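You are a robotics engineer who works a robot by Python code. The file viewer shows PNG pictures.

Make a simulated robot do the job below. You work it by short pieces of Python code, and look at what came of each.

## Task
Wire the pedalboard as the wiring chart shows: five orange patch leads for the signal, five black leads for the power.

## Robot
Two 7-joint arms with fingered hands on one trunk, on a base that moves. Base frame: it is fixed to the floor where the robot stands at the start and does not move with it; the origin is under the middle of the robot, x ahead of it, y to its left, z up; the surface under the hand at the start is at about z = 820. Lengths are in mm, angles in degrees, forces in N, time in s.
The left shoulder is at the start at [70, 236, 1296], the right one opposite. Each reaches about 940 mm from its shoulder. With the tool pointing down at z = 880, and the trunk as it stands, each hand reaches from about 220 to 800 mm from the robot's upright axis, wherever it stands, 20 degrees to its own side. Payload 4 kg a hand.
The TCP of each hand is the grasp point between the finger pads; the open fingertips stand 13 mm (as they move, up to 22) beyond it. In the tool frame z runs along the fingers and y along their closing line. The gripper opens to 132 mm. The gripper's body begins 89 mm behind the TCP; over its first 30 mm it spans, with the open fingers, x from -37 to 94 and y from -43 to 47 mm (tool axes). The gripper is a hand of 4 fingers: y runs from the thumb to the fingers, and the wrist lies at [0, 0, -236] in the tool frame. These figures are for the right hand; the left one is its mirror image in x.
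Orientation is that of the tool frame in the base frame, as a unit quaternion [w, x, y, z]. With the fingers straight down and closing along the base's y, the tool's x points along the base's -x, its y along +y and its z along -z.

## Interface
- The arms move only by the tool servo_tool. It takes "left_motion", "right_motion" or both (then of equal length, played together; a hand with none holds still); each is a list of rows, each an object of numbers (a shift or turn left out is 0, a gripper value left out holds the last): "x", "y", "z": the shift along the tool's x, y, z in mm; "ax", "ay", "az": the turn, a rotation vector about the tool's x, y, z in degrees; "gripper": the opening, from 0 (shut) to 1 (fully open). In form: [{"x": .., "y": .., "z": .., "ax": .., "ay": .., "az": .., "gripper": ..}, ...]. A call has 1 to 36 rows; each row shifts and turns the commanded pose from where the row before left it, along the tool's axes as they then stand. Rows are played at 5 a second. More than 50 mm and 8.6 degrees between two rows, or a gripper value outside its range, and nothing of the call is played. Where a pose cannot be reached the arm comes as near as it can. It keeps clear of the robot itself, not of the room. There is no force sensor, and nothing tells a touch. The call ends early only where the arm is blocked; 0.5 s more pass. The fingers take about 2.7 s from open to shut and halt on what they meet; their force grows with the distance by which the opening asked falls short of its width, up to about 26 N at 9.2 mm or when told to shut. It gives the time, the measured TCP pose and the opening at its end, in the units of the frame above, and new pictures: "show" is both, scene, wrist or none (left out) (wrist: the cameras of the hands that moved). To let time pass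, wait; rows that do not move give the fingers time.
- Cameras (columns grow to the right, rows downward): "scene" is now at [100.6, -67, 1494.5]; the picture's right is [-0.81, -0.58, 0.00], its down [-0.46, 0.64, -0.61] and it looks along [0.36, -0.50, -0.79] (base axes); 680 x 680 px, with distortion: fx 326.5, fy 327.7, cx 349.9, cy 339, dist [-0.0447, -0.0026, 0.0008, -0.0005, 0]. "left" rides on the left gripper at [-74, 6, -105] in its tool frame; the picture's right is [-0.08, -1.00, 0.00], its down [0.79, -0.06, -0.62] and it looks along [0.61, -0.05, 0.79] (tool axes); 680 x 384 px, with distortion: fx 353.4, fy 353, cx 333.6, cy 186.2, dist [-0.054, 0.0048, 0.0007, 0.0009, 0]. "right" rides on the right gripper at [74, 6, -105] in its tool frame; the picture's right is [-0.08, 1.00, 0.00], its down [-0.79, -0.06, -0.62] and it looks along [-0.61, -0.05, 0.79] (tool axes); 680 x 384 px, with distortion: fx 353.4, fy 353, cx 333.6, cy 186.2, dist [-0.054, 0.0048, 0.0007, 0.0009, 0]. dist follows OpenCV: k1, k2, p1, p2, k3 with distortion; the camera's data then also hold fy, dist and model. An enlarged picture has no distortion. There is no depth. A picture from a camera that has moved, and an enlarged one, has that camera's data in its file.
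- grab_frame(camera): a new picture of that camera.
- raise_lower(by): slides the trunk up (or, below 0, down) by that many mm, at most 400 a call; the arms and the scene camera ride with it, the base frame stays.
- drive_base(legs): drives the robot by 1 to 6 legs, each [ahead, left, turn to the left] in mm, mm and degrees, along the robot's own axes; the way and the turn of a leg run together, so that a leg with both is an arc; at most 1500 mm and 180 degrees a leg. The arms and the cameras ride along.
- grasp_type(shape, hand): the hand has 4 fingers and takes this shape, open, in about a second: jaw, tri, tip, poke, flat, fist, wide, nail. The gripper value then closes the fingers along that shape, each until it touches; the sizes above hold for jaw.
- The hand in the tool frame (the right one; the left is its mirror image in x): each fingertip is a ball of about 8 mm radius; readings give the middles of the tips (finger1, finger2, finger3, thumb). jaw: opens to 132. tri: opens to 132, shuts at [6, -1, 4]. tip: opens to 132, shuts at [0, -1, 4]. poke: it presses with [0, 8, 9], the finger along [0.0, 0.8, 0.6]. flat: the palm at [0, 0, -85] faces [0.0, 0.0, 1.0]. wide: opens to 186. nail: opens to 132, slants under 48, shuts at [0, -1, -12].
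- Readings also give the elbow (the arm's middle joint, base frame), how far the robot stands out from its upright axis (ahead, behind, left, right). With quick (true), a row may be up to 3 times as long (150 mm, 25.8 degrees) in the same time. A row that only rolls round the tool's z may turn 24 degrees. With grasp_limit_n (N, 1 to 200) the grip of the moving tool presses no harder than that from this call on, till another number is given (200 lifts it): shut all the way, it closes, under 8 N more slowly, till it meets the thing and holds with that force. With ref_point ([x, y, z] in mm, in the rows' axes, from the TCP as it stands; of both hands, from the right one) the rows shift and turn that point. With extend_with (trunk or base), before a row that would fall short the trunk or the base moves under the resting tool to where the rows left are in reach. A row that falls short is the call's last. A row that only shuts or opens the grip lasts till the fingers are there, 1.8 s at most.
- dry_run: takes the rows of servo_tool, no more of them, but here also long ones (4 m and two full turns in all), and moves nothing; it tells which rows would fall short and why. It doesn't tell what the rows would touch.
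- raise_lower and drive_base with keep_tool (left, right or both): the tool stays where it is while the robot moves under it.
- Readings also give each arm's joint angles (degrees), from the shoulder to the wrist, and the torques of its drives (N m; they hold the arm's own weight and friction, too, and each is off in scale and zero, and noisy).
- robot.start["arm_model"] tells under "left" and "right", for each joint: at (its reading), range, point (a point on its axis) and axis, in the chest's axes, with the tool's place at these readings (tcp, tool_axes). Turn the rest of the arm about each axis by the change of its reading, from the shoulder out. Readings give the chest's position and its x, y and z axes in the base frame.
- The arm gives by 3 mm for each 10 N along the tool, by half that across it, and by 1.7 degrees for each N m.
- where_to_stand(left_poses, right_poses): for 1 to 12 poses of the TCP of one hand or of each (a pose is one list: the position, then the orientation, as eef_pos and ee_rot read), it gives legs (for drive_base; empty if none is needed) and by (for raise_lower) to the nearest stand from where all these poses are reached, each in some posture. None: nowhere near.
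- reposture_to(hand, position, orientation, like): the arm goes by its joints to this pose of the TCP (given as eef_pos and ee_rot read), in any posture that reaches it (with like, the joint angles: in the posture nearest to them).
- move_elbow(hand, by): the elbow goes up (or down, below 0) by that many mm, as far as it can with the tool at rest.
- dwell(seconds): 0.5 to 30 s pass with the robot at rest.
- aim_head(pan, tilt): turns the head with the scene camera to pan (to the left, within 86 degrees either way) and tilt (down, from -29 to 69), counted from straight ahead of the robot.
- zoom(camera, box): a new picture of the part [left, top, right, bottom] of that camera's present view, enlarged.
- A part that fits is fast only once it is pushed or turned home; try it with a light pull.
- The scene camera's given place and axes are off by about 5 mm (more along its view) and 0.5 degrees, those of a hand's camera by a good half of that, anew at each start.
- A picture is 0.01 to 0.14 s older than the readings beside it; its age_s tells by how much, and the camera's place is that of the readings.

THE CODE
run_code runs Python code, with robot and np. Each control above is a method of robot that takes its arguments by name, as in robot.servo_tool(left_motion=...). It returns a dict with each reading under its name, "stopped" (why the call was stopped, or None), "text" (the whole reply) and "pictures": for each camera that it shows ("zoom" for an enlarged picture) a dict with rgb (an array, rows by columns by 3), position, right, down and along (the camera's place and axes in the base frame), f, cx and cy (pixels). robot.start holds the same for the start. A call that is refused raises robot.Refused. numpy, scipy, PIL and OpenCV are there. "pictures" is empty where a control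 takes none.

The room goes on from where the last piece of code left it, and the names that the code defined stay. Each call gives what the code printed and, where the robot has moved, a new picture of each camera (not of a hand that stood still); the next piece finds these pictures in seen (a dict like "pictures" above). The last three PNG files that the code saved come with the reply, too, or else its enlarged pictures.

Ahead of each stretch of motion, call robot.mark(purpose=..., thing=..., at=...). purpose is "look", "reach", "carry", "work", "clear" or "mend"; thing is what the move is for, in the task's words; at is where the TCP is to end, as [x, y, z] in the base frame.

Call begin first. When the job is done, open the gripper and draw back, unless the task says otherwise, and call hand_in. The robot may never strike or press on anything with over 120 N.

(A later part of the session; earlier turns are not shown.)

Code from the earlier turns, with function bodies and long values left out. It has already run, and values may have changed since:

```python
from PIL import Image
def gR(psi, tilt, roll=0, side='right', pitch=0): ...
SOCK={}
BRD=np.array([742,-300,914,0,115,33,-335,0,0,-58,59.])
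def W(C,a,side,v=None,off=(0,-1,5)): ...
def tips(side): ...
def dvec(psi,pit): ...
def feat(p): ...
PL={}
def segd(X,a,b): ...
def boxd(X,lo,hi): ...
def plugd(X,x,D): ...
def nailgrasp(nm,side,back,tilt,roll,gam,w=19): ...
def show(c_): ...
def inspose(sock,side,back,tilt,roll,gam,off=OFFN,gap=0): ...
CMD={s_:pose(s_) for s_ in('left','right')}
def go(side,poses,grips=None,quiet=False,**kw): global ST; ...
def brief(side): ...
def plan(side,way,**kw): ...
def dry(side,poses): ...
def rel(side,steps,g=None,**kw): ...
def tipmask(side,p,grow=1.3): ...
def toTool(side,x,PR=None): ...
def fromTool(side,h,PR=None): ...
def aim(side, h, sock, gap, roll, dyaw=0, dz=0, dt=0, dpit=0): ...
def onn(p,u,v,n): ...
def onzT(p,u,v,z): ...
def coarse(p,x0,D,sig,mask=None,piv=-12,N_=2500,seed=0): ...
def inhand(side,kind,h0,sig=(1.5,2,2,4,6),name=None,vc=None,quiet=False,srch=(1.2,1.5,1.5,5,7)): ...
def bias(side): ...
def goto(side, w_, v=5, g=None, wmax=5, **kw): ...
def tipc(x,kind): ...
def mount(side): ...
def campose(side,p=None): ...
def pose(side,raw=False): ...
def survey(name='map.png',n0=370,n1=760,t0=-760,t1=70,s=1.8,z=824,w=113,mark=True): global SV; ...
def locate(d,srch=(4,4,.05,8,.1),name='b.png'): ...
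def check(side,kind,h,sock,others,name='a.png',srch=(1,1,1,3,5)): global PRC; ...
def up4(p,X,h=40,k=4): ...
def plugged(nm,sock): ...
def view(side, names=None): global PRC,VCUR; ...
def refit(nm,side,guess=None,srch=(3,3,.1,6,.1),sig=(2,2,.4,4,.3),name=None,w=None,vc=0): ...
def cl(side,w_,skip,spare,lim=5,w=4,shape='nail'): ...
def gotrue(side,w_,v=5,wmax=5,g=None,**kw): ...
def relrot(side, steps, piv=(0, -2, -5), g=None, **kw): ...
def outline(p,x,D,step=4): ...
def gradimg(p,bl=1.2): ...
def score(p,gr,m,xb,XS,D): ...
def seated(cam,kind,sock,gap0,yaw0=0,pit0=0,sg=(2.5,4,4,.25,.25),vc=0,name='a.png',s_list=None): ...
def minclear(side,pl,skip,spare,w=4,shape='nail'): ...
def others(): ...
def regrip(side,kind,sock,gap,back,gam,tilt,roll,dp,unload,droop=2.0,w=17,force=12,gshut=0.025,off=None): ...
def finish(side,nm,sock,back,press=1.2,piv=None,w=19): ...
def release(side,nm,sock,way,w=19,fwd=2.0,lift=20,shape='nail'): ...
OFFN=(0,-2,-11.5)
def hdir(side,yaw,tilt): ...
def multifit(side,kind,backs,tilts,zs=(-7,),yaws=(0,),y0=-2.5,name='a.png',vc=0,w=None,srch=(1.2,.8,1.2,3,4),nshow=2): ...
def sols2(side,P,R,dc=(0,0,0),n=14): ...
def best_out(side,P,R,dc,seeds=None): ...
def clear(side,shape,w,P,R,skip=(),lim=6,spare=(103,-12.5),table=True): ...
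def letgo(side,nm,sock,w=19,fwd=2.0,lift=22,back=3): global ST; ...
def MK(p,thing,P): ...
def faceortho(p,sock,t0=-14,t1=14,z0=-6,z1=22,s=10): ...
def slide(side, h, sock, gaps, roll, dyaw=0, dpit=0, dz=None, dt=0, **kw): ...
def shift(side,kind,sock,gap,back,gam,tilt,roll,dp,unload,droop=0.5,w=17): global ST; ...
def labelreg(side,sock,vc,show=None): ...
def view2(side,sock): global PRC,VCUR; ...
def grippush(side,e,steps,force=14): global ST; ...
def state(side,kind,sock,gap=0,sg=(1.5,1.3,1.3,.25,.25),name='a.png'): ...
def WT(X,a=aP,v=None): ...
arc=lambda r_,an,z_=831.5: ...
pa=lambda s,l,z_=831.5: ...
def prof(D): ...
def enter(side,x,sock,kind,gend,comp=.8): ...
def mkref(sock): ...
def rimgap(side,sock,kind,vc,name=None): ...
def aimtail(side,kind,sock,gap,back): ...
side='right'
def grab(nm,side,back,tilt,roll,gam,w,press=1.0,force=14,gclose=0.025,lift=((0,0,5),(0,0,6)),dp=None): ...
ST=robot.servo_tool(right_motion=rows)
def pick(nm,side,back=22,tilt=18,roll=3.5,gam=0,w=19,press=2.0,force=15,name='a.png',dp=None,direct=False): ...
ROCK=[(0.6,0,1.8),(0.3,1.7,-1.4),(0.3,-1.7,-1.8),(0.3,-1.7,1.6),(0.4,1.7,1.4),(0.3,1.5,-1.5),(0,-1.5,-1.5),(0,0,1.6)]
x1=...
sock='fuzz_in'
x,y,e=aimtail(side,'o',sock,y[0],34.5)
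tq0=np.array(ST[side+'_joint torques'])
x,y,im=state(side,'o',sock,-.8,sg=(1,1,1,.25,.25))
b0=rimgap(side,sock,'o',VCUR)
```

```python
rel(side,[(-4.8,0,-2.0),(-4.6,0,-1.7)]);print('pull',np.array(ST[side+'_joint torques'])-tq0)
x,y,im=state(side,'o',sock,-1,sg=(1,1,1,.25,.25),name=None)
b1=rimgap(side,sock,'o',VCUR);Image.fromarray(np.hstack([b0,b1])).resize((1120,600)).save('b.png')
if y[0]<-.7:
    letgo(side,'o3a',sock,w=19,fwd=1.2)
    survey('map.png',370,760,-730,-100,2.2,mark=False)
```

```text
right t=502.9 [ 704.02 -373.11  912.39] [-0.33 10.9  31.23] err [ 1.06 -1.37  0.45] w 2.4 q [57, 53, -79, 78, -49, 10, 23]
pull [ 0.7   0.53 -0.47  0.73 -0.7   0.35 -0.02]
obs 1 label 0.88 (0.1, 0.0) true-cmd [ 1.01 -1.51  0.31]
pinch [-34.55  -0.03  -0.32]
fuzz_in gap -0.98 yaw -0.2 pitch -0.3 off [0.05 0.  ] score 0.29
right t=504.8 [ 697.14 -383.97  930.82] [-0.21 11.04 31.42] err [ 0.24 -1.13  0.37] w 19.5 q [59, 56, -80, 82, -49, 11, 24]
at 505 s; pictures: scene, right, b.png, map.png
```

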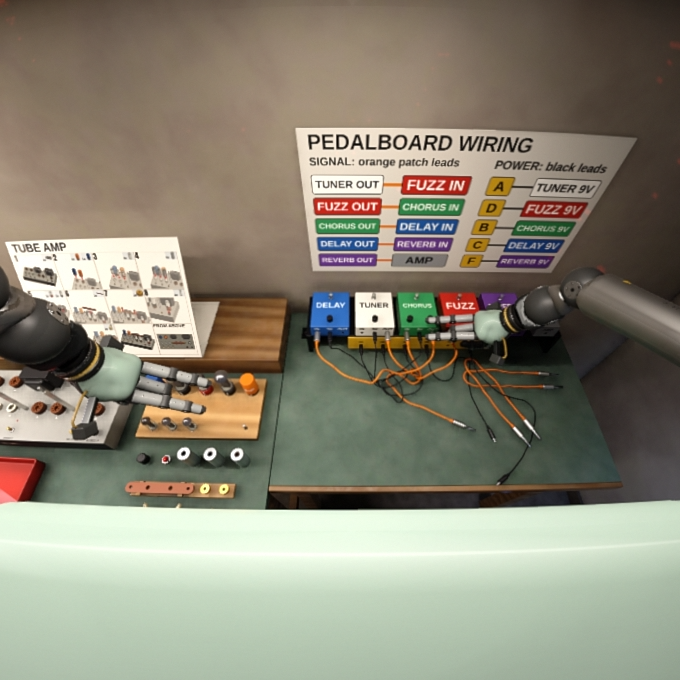

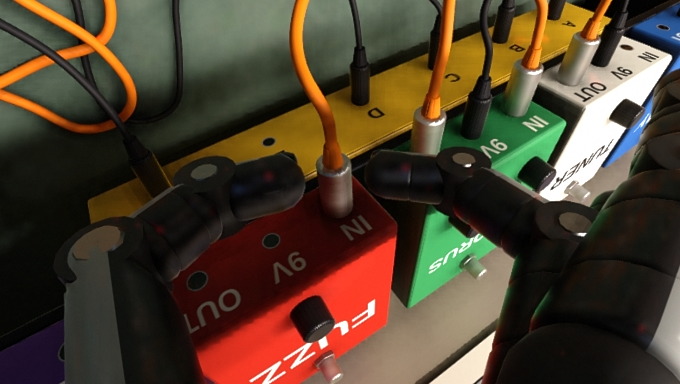

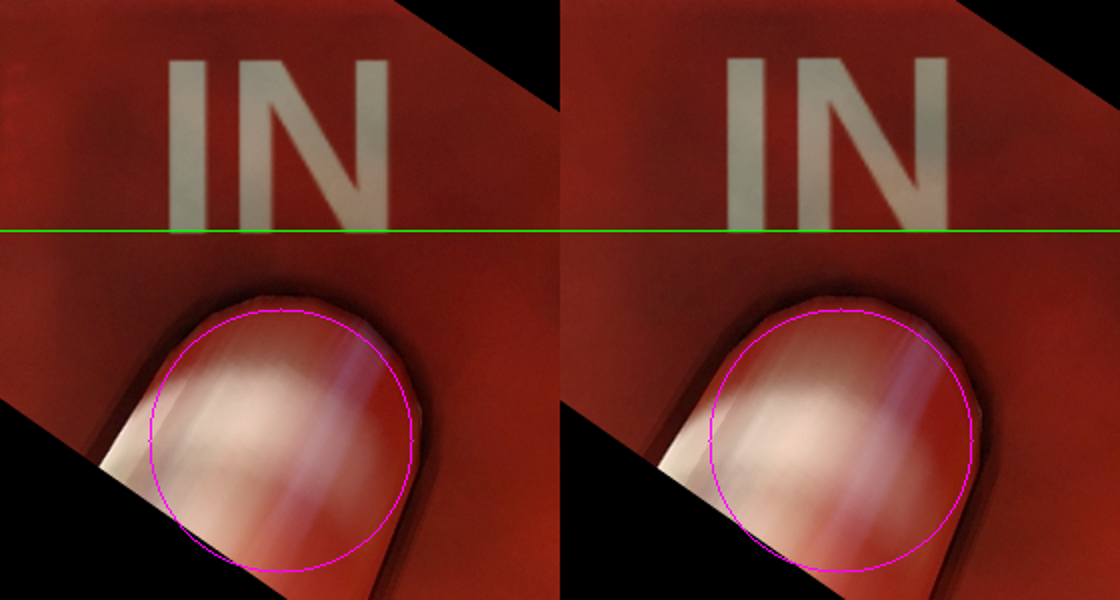

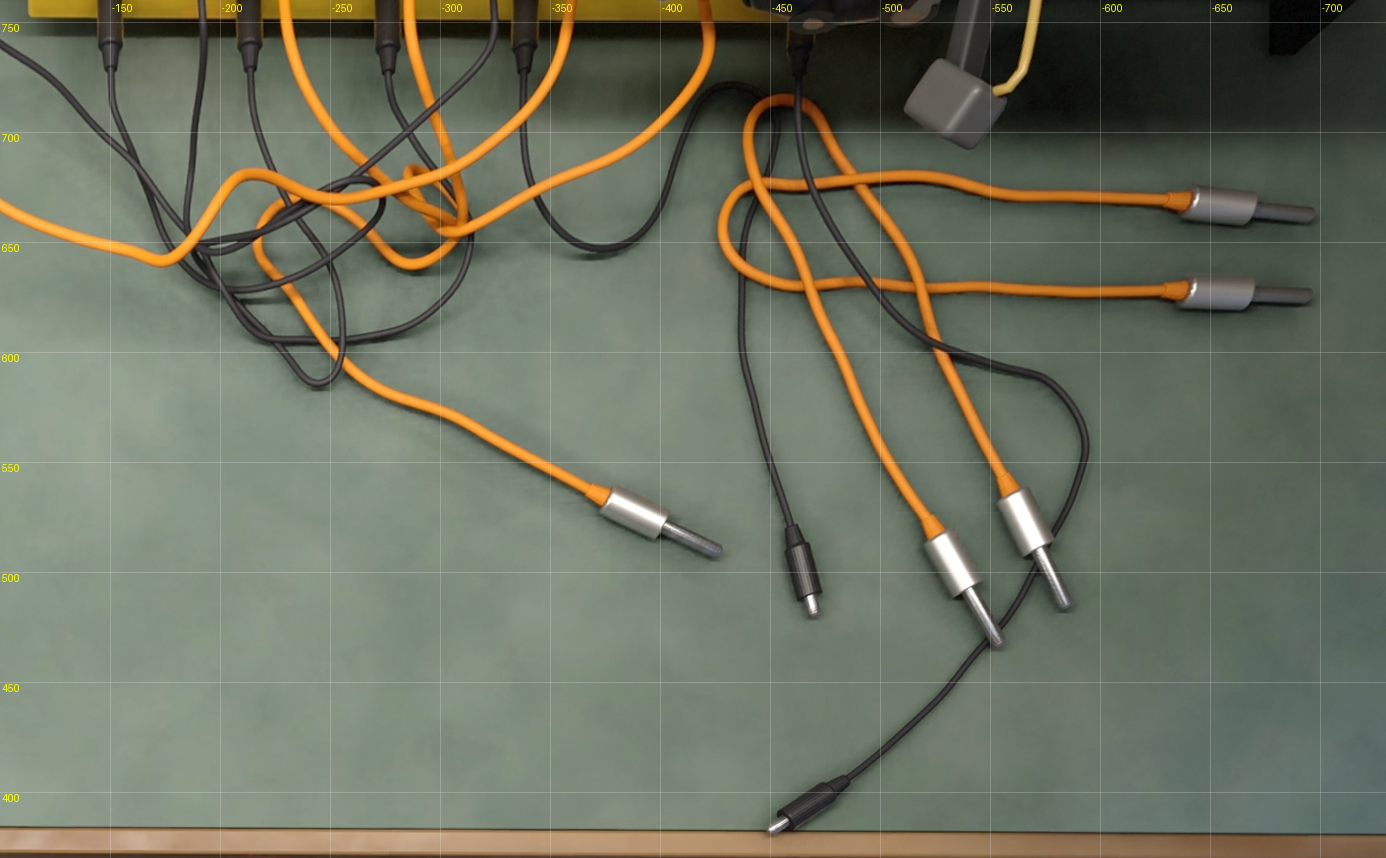

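```python
locate({'o2a':(521,-402,-116),'k4b':None,'o5a':None,'o5b':None,'k5b':(388,-457,125),'o4a':None,'o4b':None})
for gam in (-10,5,12,20):
    C,a,P,R=nailgrasp('k4b',side,22,14,4,gam,20)
    print(gam,show(clear(side,'nail',20,P,R,skip=('k4b',),lim=8)),show(clear(side,'nail',4,P,R,skip=('k4b',),lim=5,spare=(85,0))),best_out(side,P,R,(0,0,0)))
```

```text
o2a [ 520.57 -399.82  826.97 -115.4    -0.03] (103, 0.46) 0.78
k4b [ 488.34 -467.32  825.49 -165.25    0.  ] (69, 0.45) 0.79
o5a [ 509.81 -570.72  827.06 -152.87   -0.07] (107, 0.79) 0.76
o5b [ 491.55 -538.58  826.95 -149.9    -0.04] (106, 0.54) 0.75
k5b [ 386.74 -456.03  825.62  123.96   -0.04] (73, 0.38) 0.77
o4a [ 663.88 -665.23  827.02  -96.03   -0.11] (91, 0.49) 0.82
o4b [ 625.64 -664.04  826.96  -92.17   -0.08] (92, 0.04) 0.82
-10 {'tmid/o2a': -6.9, 'tdist/o2a': -6.7, 'rear/o5a': -3.6, 'ftip/mat': 3.5, 'rear/mat': 5.3, 'ttip/o2a': 7.2, 'fdist/mat': 7.6} {'rear/mat': -8.1, 'tmid/o2a': -4.5, 'tdist/o2a': -4.1, 'front/o5b': -2.7, 'rear/o5a': -0.5, 'ftip/mat': 2.9, 'front/mat': 3.0} (np.float64(22.033981077019845), array([  76.26,   44.66, -124.97,   88.93,  -58.46,   -2.95, -139.23]))
5 {'tmid/o2a': -0.8, 'tdist/o2a': -0.7, 'front/o5a': 2.6, 'ftip/mat': 3.5, 'rear/mat': 5.3, 'fdist/mat': 7.6} {'rear/mat': -8.1, 'front/o5a': -0.4, 'tmid/o2a': -0.1, 'tdist/o2a': 0.3, 'ftip/mat': 2.9, 'front/mat': 3.0} (np.float64(17.740168199491563), array([  78.56,   42.34, -129.26,   90.99,  -57.32,   -5.73, -149.69]))
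12 {'tdist/o2a': 3.1, 'tmid/o2a': 3.3, 'ftip/mat': 3.5, 'front/o5a': 3.7, 'rear/mat': 5.3, 'fdist/mat': 7.6} {'rear/mat': -8.1, 'front/o5a': -4.0, 'ftip/mat': 2.9, 'front/mat': 3.0, 'tmid/o2a': 3.2, 'tdist/o2a': 3.6} (np.float64(15.722125729428484), array([  79.57,   41.35, -131.28,   92.11,  -56.48,   -7.22, -154.64]))
20 {'ftip/mat': 3.5, 'rear/mat': 5.3, 'tdist/o2a': 7.6, 'fdist/mat': 7.6} {'rear/mat': -8.1, 'front/o5a': -3.1, 'ftip/mat': 2.9, 'front/mat': 3.0} (np.float64(11.716738887965988), array([  80.71,   40.28, -133.58,   93.52,  -55.39,   -9.06, -160.28]))
at 505 s; pictures: b.png
```

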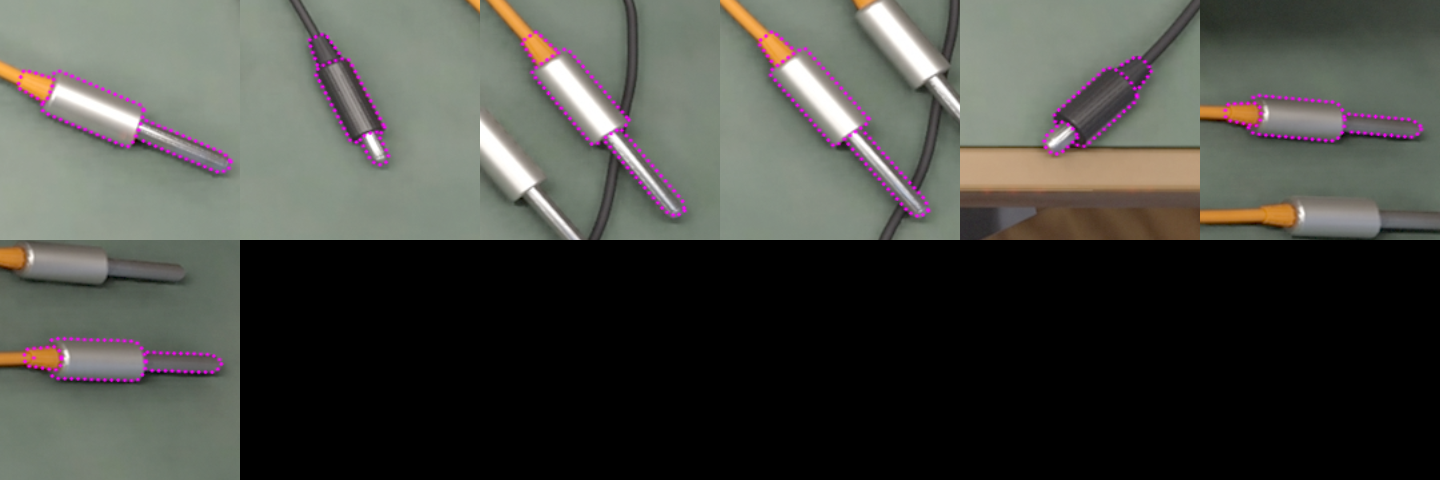

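```python
C,a,P,R=nailgrasp('k4b',side,25,14,3.8,19,20);a=(a[0]+360,a[1],a[2]);C=C+[-2,0,0];print(show(clear(side,'nail',20,P,R,skip=('k4b',),lim=8)))
way=[([668,-388,955],12,11,28,18),([570,-430,935],105,12,10,30),W(C+[6,2,52],(a[0]-14,a[1],a[2]),side,25,OFFN),W(C+[0,0,36],a,side,12,OFFN)]
pl=plan(side,way,psi0=0);print(len(pl),minclear(side,pl,(),(103,-12.5),w=20));d=dry(side,pl+plan(side,[W(C,a,side,12,OFFN)],start=pl[-1],psi0=a[0]));print(d)
if 'every row' in str(d):
    MK('reach','free plug of the black lead from D',P);go(side,pl,[None,None]+[20/132]*(len(pl)-2))
    x1,im=refit('k4b',side,name='a.png');x2,_=refit('o2a',side)
```

```text
{'ftip/mat': 3.3, 'tdist/o2a': 4.3, 'tmid/o2a': 4.7, 'rear/mat': 4.8, 'fdist/mat': 7.5}
29 [21.0, 30, 30, 30, 30, 30, 30, 30, 30, 30, 30, 30, 30, 30, 30, 30, 30, 30, 30, 30, 30, 30, 30, 30, 30, 30, 30, 30, 30]
every row is in reach
right t=511.0 [ 510.81 -464.51  855.19] [-146.45   14.04    3.55] err [ 1.09  0.26 -0.07] w 20.2 q [79, 47, -123, 98, -65, -12, -161]
k4b [ 488.48 -466.86  825.39 -165.04    0.45] moved [ 0.14  0.46 -0.1   0.21  0.44] (241, 0.51) 0.59
Traceback (most recent call last):
  File "code260", line 6, in <module>
    x1,im=refit('k4b',side,name='a.png');x2,_=refit('o2a',side)
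                                              ~~~~~^^^^^^^^^^^^
  File "code58", line 11, in refit
    p=corr(zoomat(side,x0[:3]-(14 if nm[0]=='k' else 8)*dvec(x0[3],0),w,f),cal);m=tipmask(side,p)
  File "code17", line 13, in corr
    R=np.stack([p['right'],p['down'],p['along']],1);U,_,Vt=np.linalg.svd(R);R=U@Vt
                ~^^^^^^^^^
TypeError: 'NoneType' object is not subscriptable
at 511 s; pictures: scene, right, a.png
```

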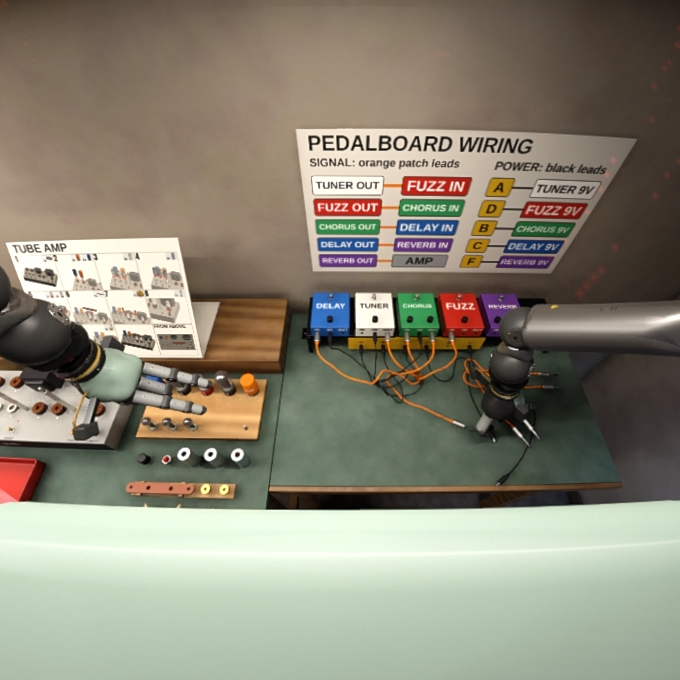

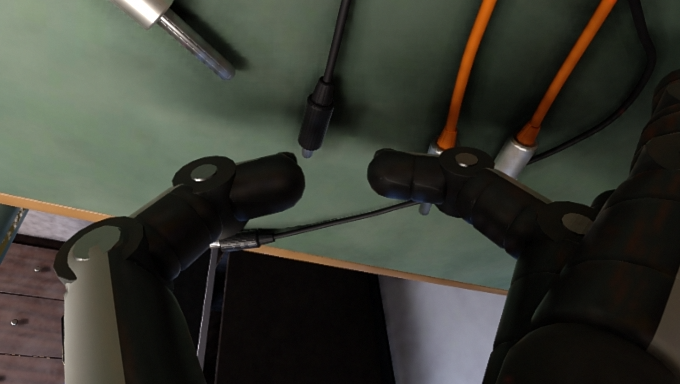

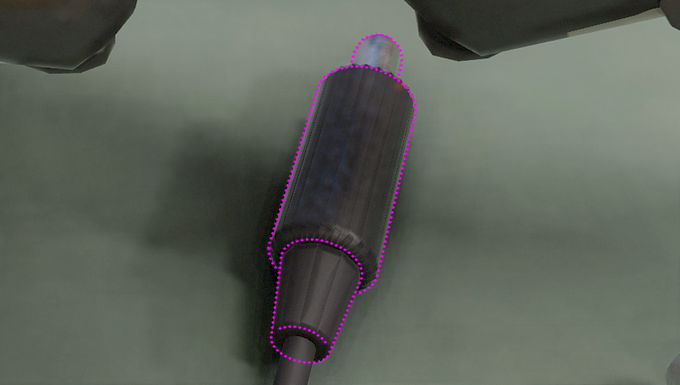

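```python
PL['k4b']=x1
h=pick('k4b',side,back=25.5,tilt=14,roll=3.8,gam=18.5,w=20,press=1.3,force=14,dp=np.array([0.6,0.8,0.6]))
```

```text
right t=512.5 [ 510.32 -463.97  818.69] [-146.63   14.05    3.62] err [-1.38  0.92  1.56] w 20.3 q [75, 44, -123, 92, -61, -12, -163]
right t=514.2 [ 512.48 -464.74  820.14] [-146.64   13.9     4.3 ] err [0.78 0.16 3.01] w 3.4 q [75, 44, -123, 92, -61, -13, -163]
right t=516.4 [ 512.05 -464.59  833.12] [-146.7    14.01    3.67] err [ 0.35  0.3  -1.01] w 1.4 q [76, 45, -123, 94, -63, -12, -162]
0.440 back 29.4 axis at pinch [-1.97 -3.63] yaw/tilt 1.0 6.3
0.431 back 29.0 axis at pinch [-1.95 -4.05] yaw/tilt 1.1 6.9
0.429 back 28.8 axis at pinch [-1.94 -4.36] yaw/tilt 1.3 7.2
0.424 back 29.6 axis at pinch [-2.06 -3.22] yaw/tilt 1.2 6.4
0.416 back 28.3 axis at pinch [-1.87 -4.81] yaw/tilt 1.0 7.1
in hand [-28.42  -1.2   -1.21] yaw/tilt 1.3 6.3 world [ 488.31 -478.14  841.08 -145.87    7.74] (236, 0.48) score 0.42
at 517 s; pictures: scene, right, a.png
```

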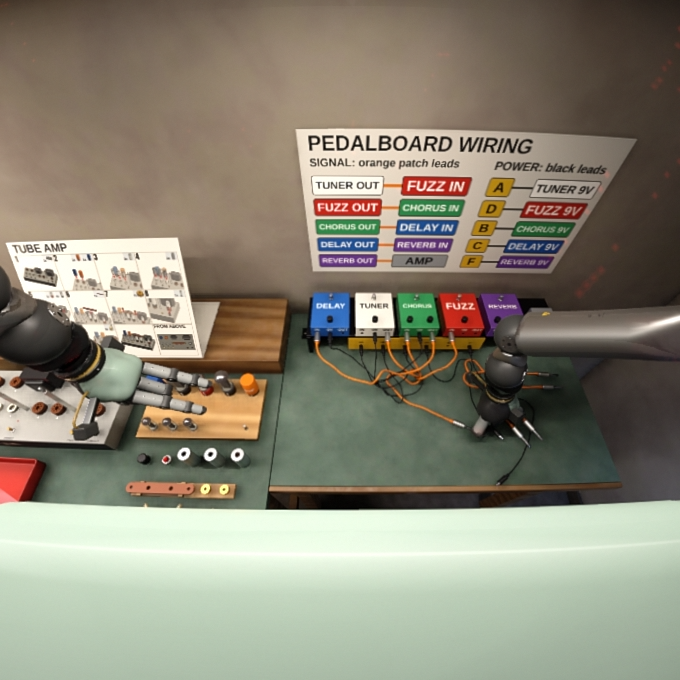

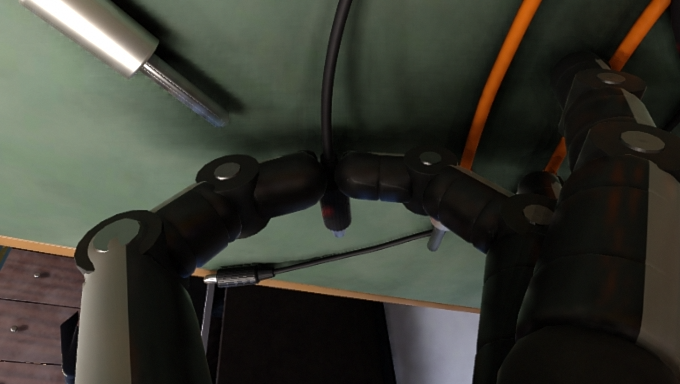

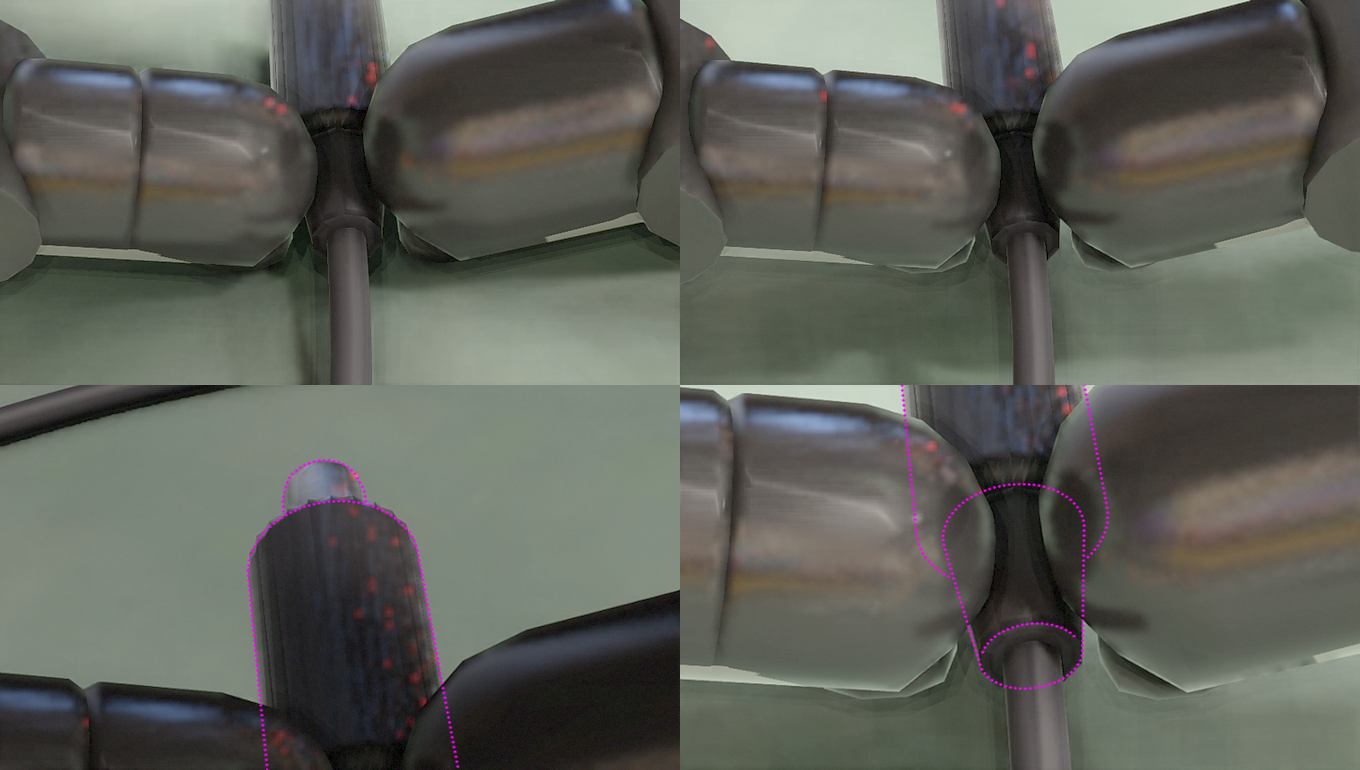

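```python
sock='fuzz_9v';h_=(h[0],hdir(side,1,5))
w_=aim(side,h_,sock,21,32);print(w_,cl(side,aim(side,h_,sock,-1,32),('k4b',),(82,2),lim=10,w=2))
way=[([522,-455,868],206,13,4,14),([555,-400,897],130,11,7,25),([598,-388,930],50,9,18,25),(w_[0]+[-30,3,6],w_[1]+6,w_[2],29,18),(w_[0]-[.3,-1.5,.7],*w_[1:],8)]
pl=plan(side,way,psi0=213);print(len(pl),minclear(side,pl,('k4b',),(82,2),w=2));d=dry(side,pl[:36]);print(d)
if 'every row' in str(d):
    MK('carry','black lead from D to FUZZ 9V',aim(side,h_,sock,0,32)[0]);go(side,pl)
    h=multifit(side,'k',(26,29),(0,6),(-4,),(1,),name=None)
    h,x=check(side,'k',h,sock,others(),srch=(.7,.5,.7,2,2))
```

```text
(array([ 686.99, -410.19,  918.7 ]), np.float64(-1.4913294309853011), np.float64(4.375072594164677), 32) {'front/pedals': 9.1}
34 [10.8, 23.8, 30, 30, 30, 30, 30, 30, 30, 30, 30, 30, 30, 30, 30, 30, 30, 30, 30, 30, 30, 30, 30, 30, 30, 30, 30, 30, 30, 30, 30, 28.2, 22.5, 20.0]
every row is in reach
right t=524.0 [ 687.   -410.25  919.05] [-1.49  4.58 32.22] err [ 0.31 -1.55  1.06] w 0.4 q [60, 54, -80, 72, -57, 18, 19]
0.271 back 29.9 axis at pinch [-1.95 -5.1 ] yaw/tilt 1.4 -5.8
0.266 back 29.3 axis at pinch [-2.11 -5.18] yaw/tilt 1.9 2.2
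0.257 back 29.4 axis at pinch [-2.24 -4.66] yaw/tilt 2.2 -0.8
0.228 back 25.3 axis at pinch [-2.92 -4.46] yaw/tilt 4.0 1.4
h [-29.2   -1.15  -9.49] yaw/tilt 1.7 -11.3 | tip [-12.65  -6.06   9.04] front [-21.46  -4.77   6.77] yaw,pitch -8.3 14.3 obs 1 true-cmd [-0.15 -1.82  0.36]
at 524 s; pictures: scene, right, a.png
```

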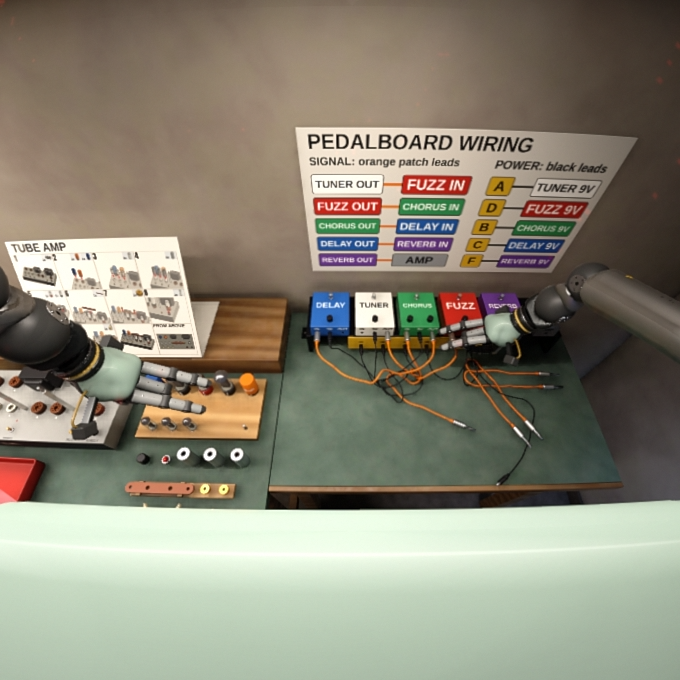

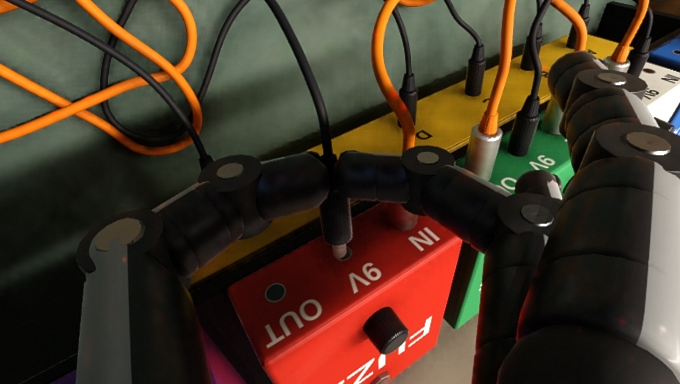

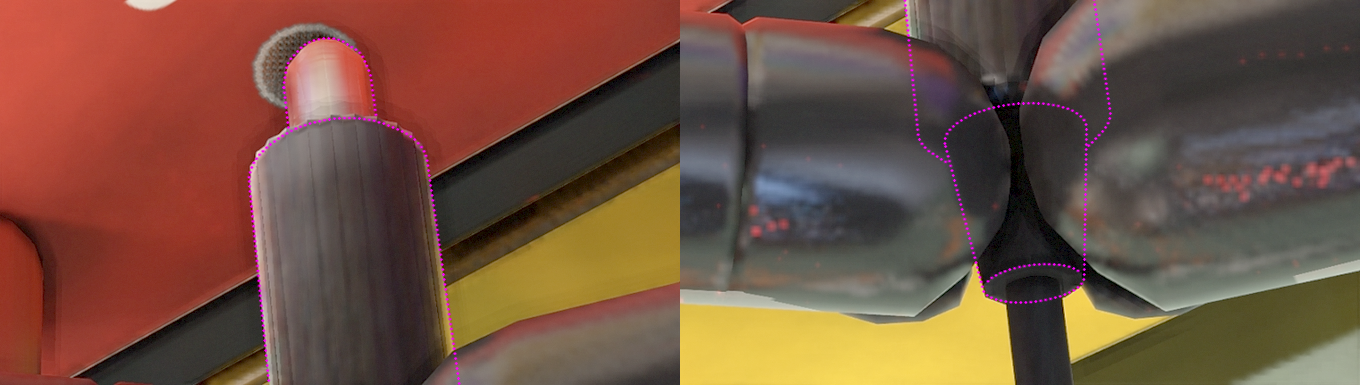

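```python
for t0 in (-15,-11,-7):
    d_=hdir(side,1.5,t0);hh_,x,im=inhand(side,'k',(np.array([0,-2,-3.7])+29.7*d_,d_),sig=(1.5,1,1.5,3,4),srch=(.7,.3,.7,1,1),name=None,vc=0)
for roll in (32,36,40):
  for g_ in (12,-1):
    w_=aim(side,h,sock,g_,roll);print(roll,np.round(w_[1:],1),cl(side,w_,('k4b',),(82,2),lim=10,w=1),best_out(side,w_[0],gR(*w_[1:4],side),(0,0,0)))
print(tips(side))
```

```text
in hand [-29.18  -1.14  -9.51] yaw/tilt 1.7 -11.3 world [ 715.13 -418.24  928.44   -8.63   14.35] (247, 0.45) score 0.46
in hand [-29.22  -1.16  -9.43] yaw/tilt 1.7 -11.3 world [ 715.18 -418.21  928.36   -8.63   14.36] (244, 0.48) score 0.47
in hand [-29.72  -1.19  -9.13] yaw/tilt 1.6 -10.1 world [ 715.7  -418.12  928.13   -8.09   13.28] (237, 0.46) score 0.39
32 [ -2.4 -12.4  32. ] {} (np.float64(21.77545538007), array([  80.68,   33.09, -125.22,   46.84,  -50.8 ,   53.98,   23.24]))
32 [ -2.4 -12.4  32. ] {'front/pedals': 4.5, 'tprox/pedals': 8.3, 'palm/knobs': 8.8} (np.float64(18.966475929700067), array([  80.05,   29.54, -128.03,   40.88,  -49.76,   58.39,   23.32]))
36 [ -2.5 -12.6  36. ] {'palm/knobs': 8.1} (np.float64(20.65644628857916), array([  79.33,   32.77, -126.34,   43.9 ,  -47.93,   59.54,   22.75]))
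36 [ -2.5 -12.6  36. ] {'palm/knobs': 2.4, 'tprox/pedals': 7.3, 'front/pedals': 9.4} (np.float64(20.59021709798182), array([  74.14,   22.76, -126.41,   22.93,  -61.57,   68.18,    8.15]))
40 [ -2.6 -12.8  40. ] {'palm/knobs': 3.2} (np.float64(21.611516997983685), array([  73.32,   25.63, -123.26,   25.53,  -62.39,   68.69,    5.38]))
40 [ -2.6 -12.8  40. ] {'palm/knobs': -3.9, 'tprox/pedals': 6.5} (np.float64(17.414095872565156), array([  73.08,   23.1 , -129.59,   21.94,  -54.46,   74.9 ,   12.27]))
[[ 665.89 -340.42  956.03]
 [ 685.81 -410.12  932.4 ]
 [ 711.64 -343.81  959.33]
 [ 685.75 -426.27  924.27]]
at 524 s; pictures: 3062_zoom.png, 3063_zoom.png, 3064_zoom.png
```

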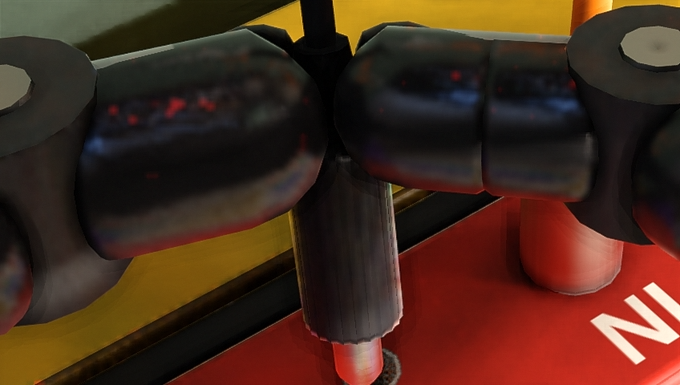

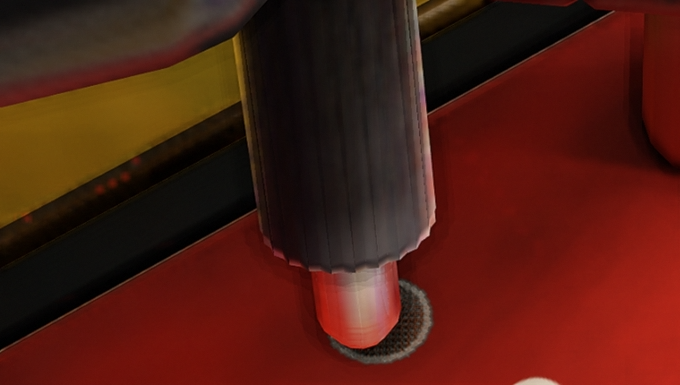

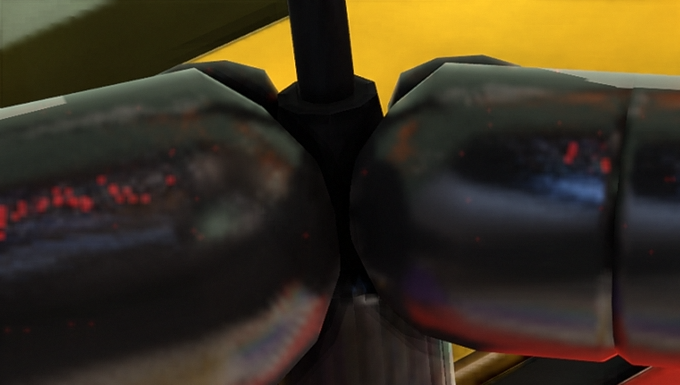

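```python
MK('work','black plug into FUZZ 9V',aim(side,h,sock,0,32)[0])
w_=aim(side,h,sock,13.5,32,dpit=2.0,dyaw=-1.2,dz=-.35,dt=.2);print(w_)
gotrue(side,w_,v=4,wmax=4)
h,x=check(side,'k',h,sock,others(),srch=(.7,.5,1,2,3));tq0=np.array(ST[side+'_joint torques']);view2(side,sock)
x=fromTool(side,h,PRC);print('tip',x[:3]+9.2*dvec(x[3],x[4])-SOCK[sock])
```

```text
(array([ 692.44, -409.13,  917.58]), np.float64(-2.3159288132782505), np.float64(-10.05267252822705), 32)
right t=526.2 [ 692.42 -409.05  917.39] [ -2.39 -10.09  31.93] err [-0.16 -1.74  0.17] w 0.0 q [71, 34, -96, 40, -74, 35, 4]
h [-29.39  -1.54  -9.31] yaw/tilt 1.6 -12.6 | tip [-3.73 -0.28 -0.36] front [-12.9    0.04  -0.85] yaw,pitch -2.0 3.1 obs 2 true-cmd [ 0.25 -1.76  0.27]
obs 1 label 0.97 (-0.1, 0.1) true-cmd [ 0.06 -1.69  0.39]
tip [-3.87 -0.22 -0.26]
at 526 s; pictures: scene, right, a.png
```

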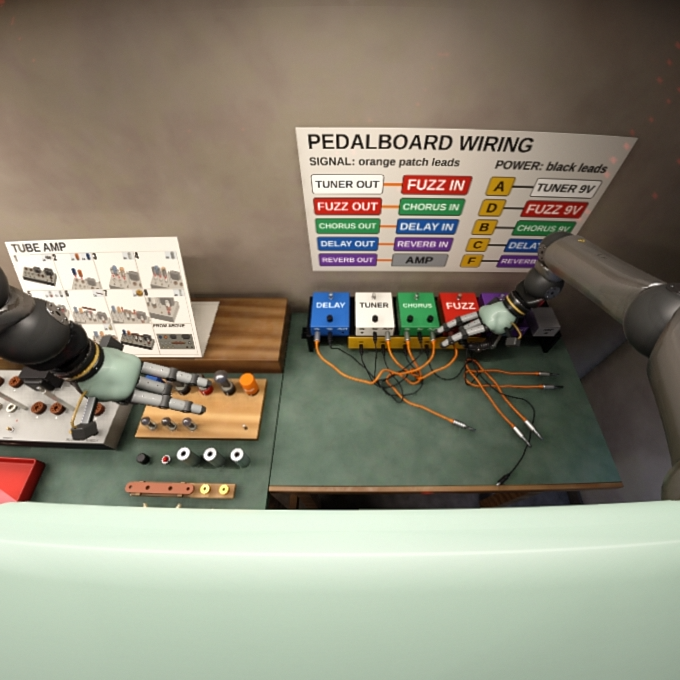

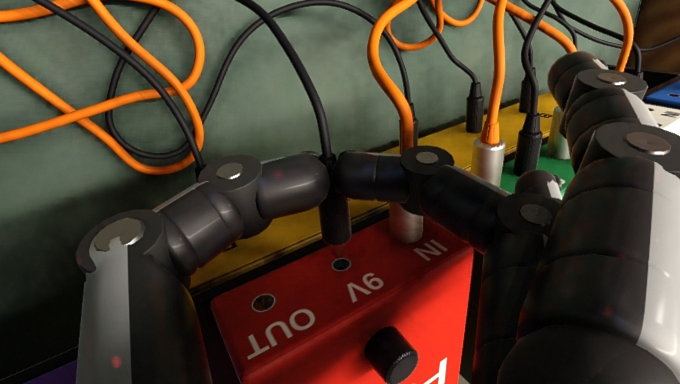

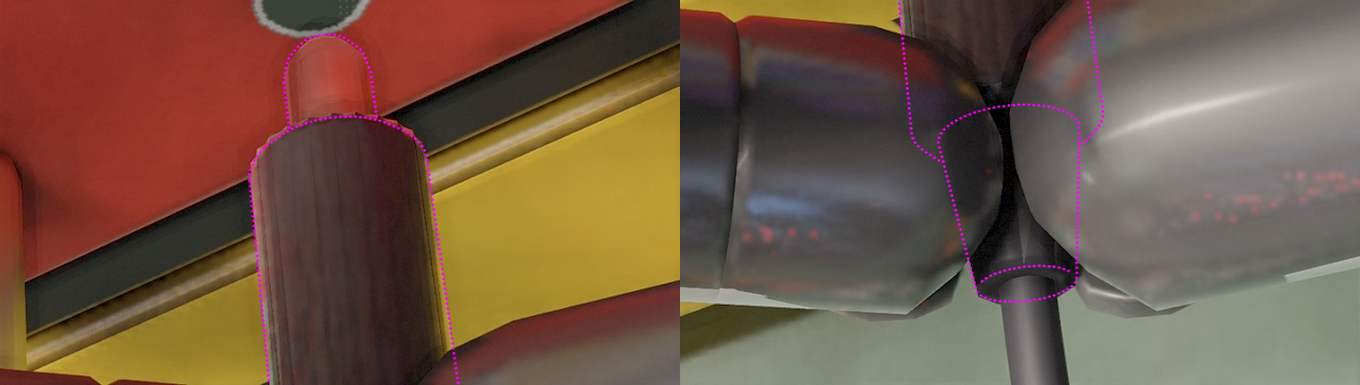

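```python
rel(side,[(2.5,.25,.3),(3,0,0),(2.2,-.6,1.0),(2.0,-.6,1.0)]);print('push',np.array(ST[side+'_joint torques'])-tq0)
x,y,im=state(side,'k',sock,4,sg=(1.5,3,3,.25,.25))
```

```text
right t=527.5 [ 699.56 -410.06  919.49] [ -2.49 -10.27  31.98] err [-2.72 -1.81 -0.03] w 0.0 q [74, 32, -104, 38, -70, 42, 6]
push [ 2.28 -0.34  0.6  -2.1   1.17 -0.2   0.05]
obs 2 label 0.97 (-0.2, 0.0) true-cmd [-1.61 -1.53  0.46]
pinch [-33.64  -3.73   7.24]
fuzz_9v gap 4.74 yaw -0.7 pitch 1.2 off [ 0.18 -0.05] score 0.21
at 527 s; pictures: scene, right, a.png
```

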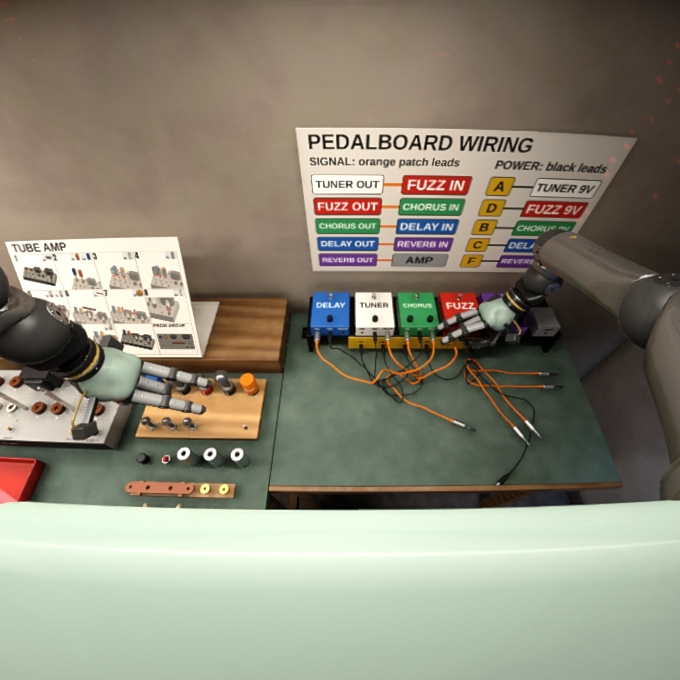

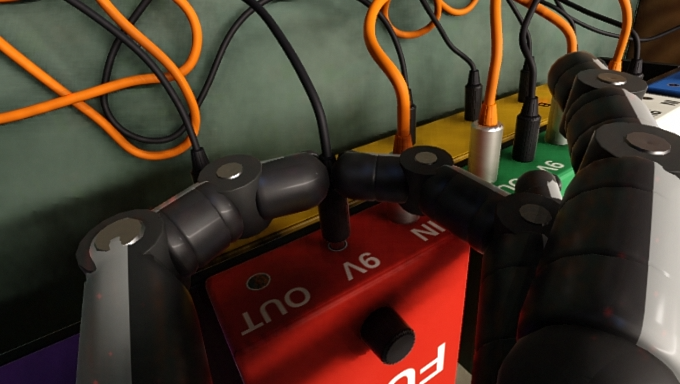

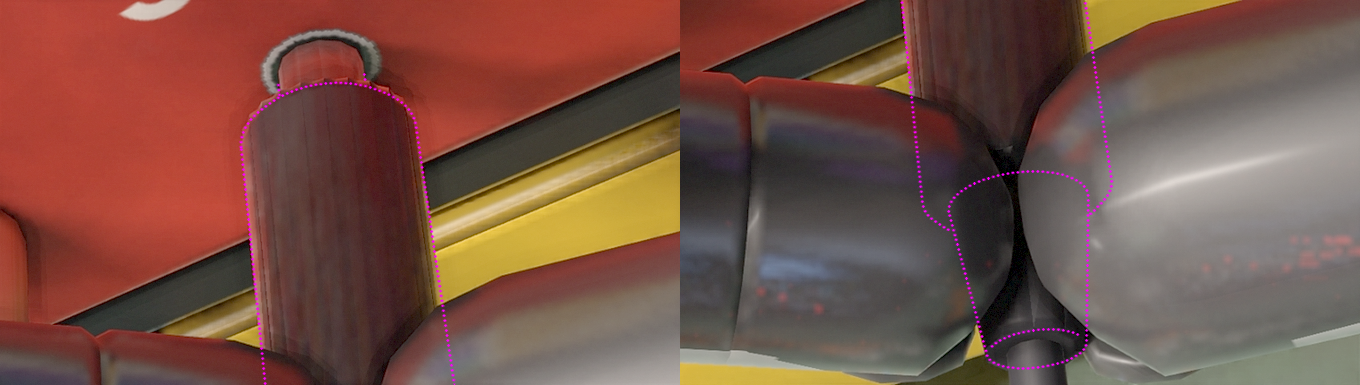

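```python
rel(side,[(2.5,-.3,.6),(2.5,0,.3),(2.2,0,.3),(1.8,0,.3)]);print('push',np.array(ST[side+'_joint torques'])-tq0)
x,y,im=state(side,'k',sock,0,sg=(2,3,3,.25,.25))
```

```text
right t=528.6 [ 705.84 -410.15  920.33] [ -2.74 -10.68  31.84] err [-5.44 -1.59 -0.69] w 0.0 q [74, 29, -110, 32, -70, 47, 6]
push [ 8.71 -0.72  1.44 -4.99  2.76  0.   -0.03]
obs 2 label 0.96 (-0.1, 0.1) true-cmd [-4.98 -1.1  -1.04]
pinch [-27.98  -3.55   7.24]
fuzz_9v gap -0.74 yaw -1.3 pitch 1.7 off [0.06 0.05] score 0.17
at 529 s; pictures: scene, right, a.png
```

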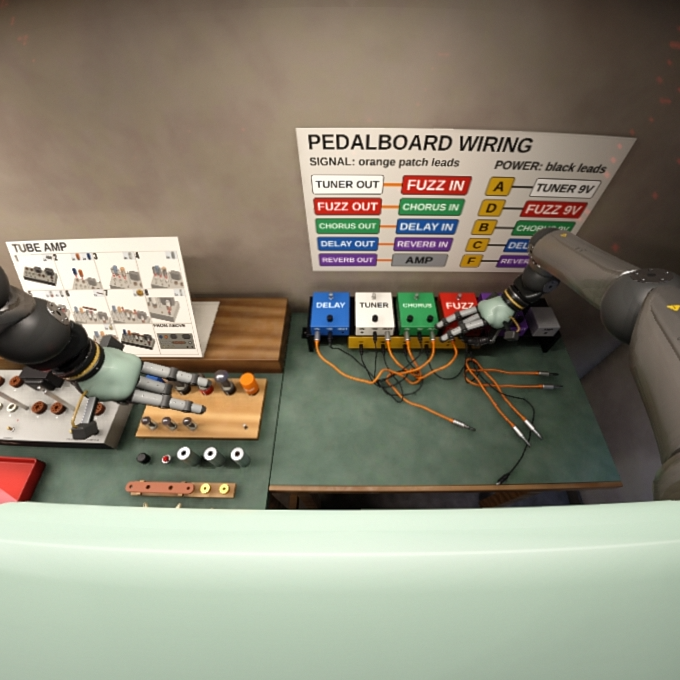

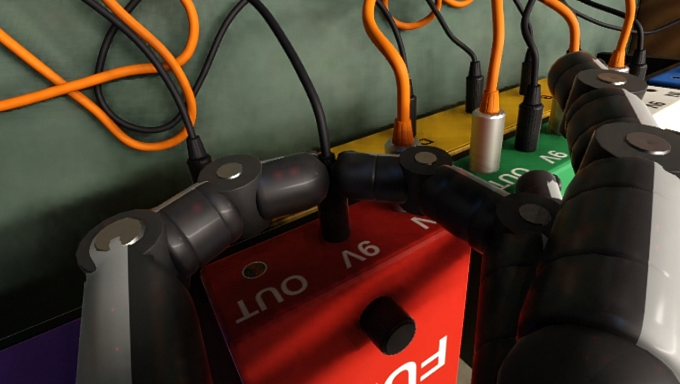

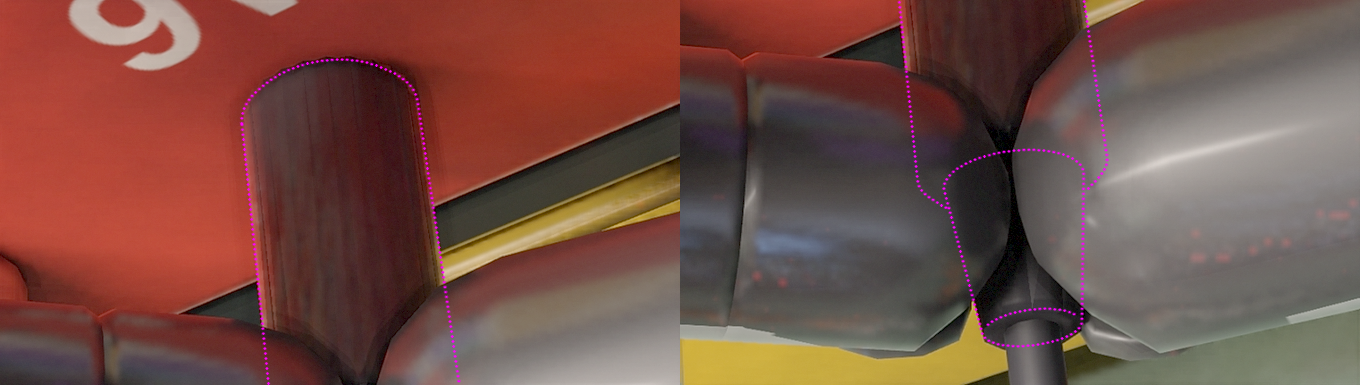

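```python
b0=rimgap(side,sock,'k',VCUR)
rel(side,[(0.6,-.6,1.0),(0.3,0,.2),(-3.6,0,-1.0),(-3.3,0,-.9)]);print('pull',np.array(ST[side+'_joint torques'])-tq0)
x,y,im=state(side,'k',sock,-.8,sg=(1,2,2,.25,.25))
b1=rimgap(side,sock,'k',VCUR);Image.fromarray(np.hstack([b0,b1])).resize((1120,600)).save('b.png')
```

```text
right t=530.8 [ 704.38 -411.75  919.32] [ -2.39 -10.16  31.92] err [-0.9  -2.59 -1.  ] w 0.0 q [75, 32, -108, 38, -68, 45, 8]
pull [-0.55  1.06 -1.46 -1.55 -0.5  -0.16  0.01]
obs 2 label 0.96 (-0.1, 0.1) true-cmd [ 0.36 -1.46 -0.31]
pinch [-28.63  -4.5    7.22]
fuzz_9v gap -0.84 yaw 1.3 pitch -0.6 off [ 0.   -0.13] score 0.17
at 531 s; pictures: scene, a.png, b.png
```

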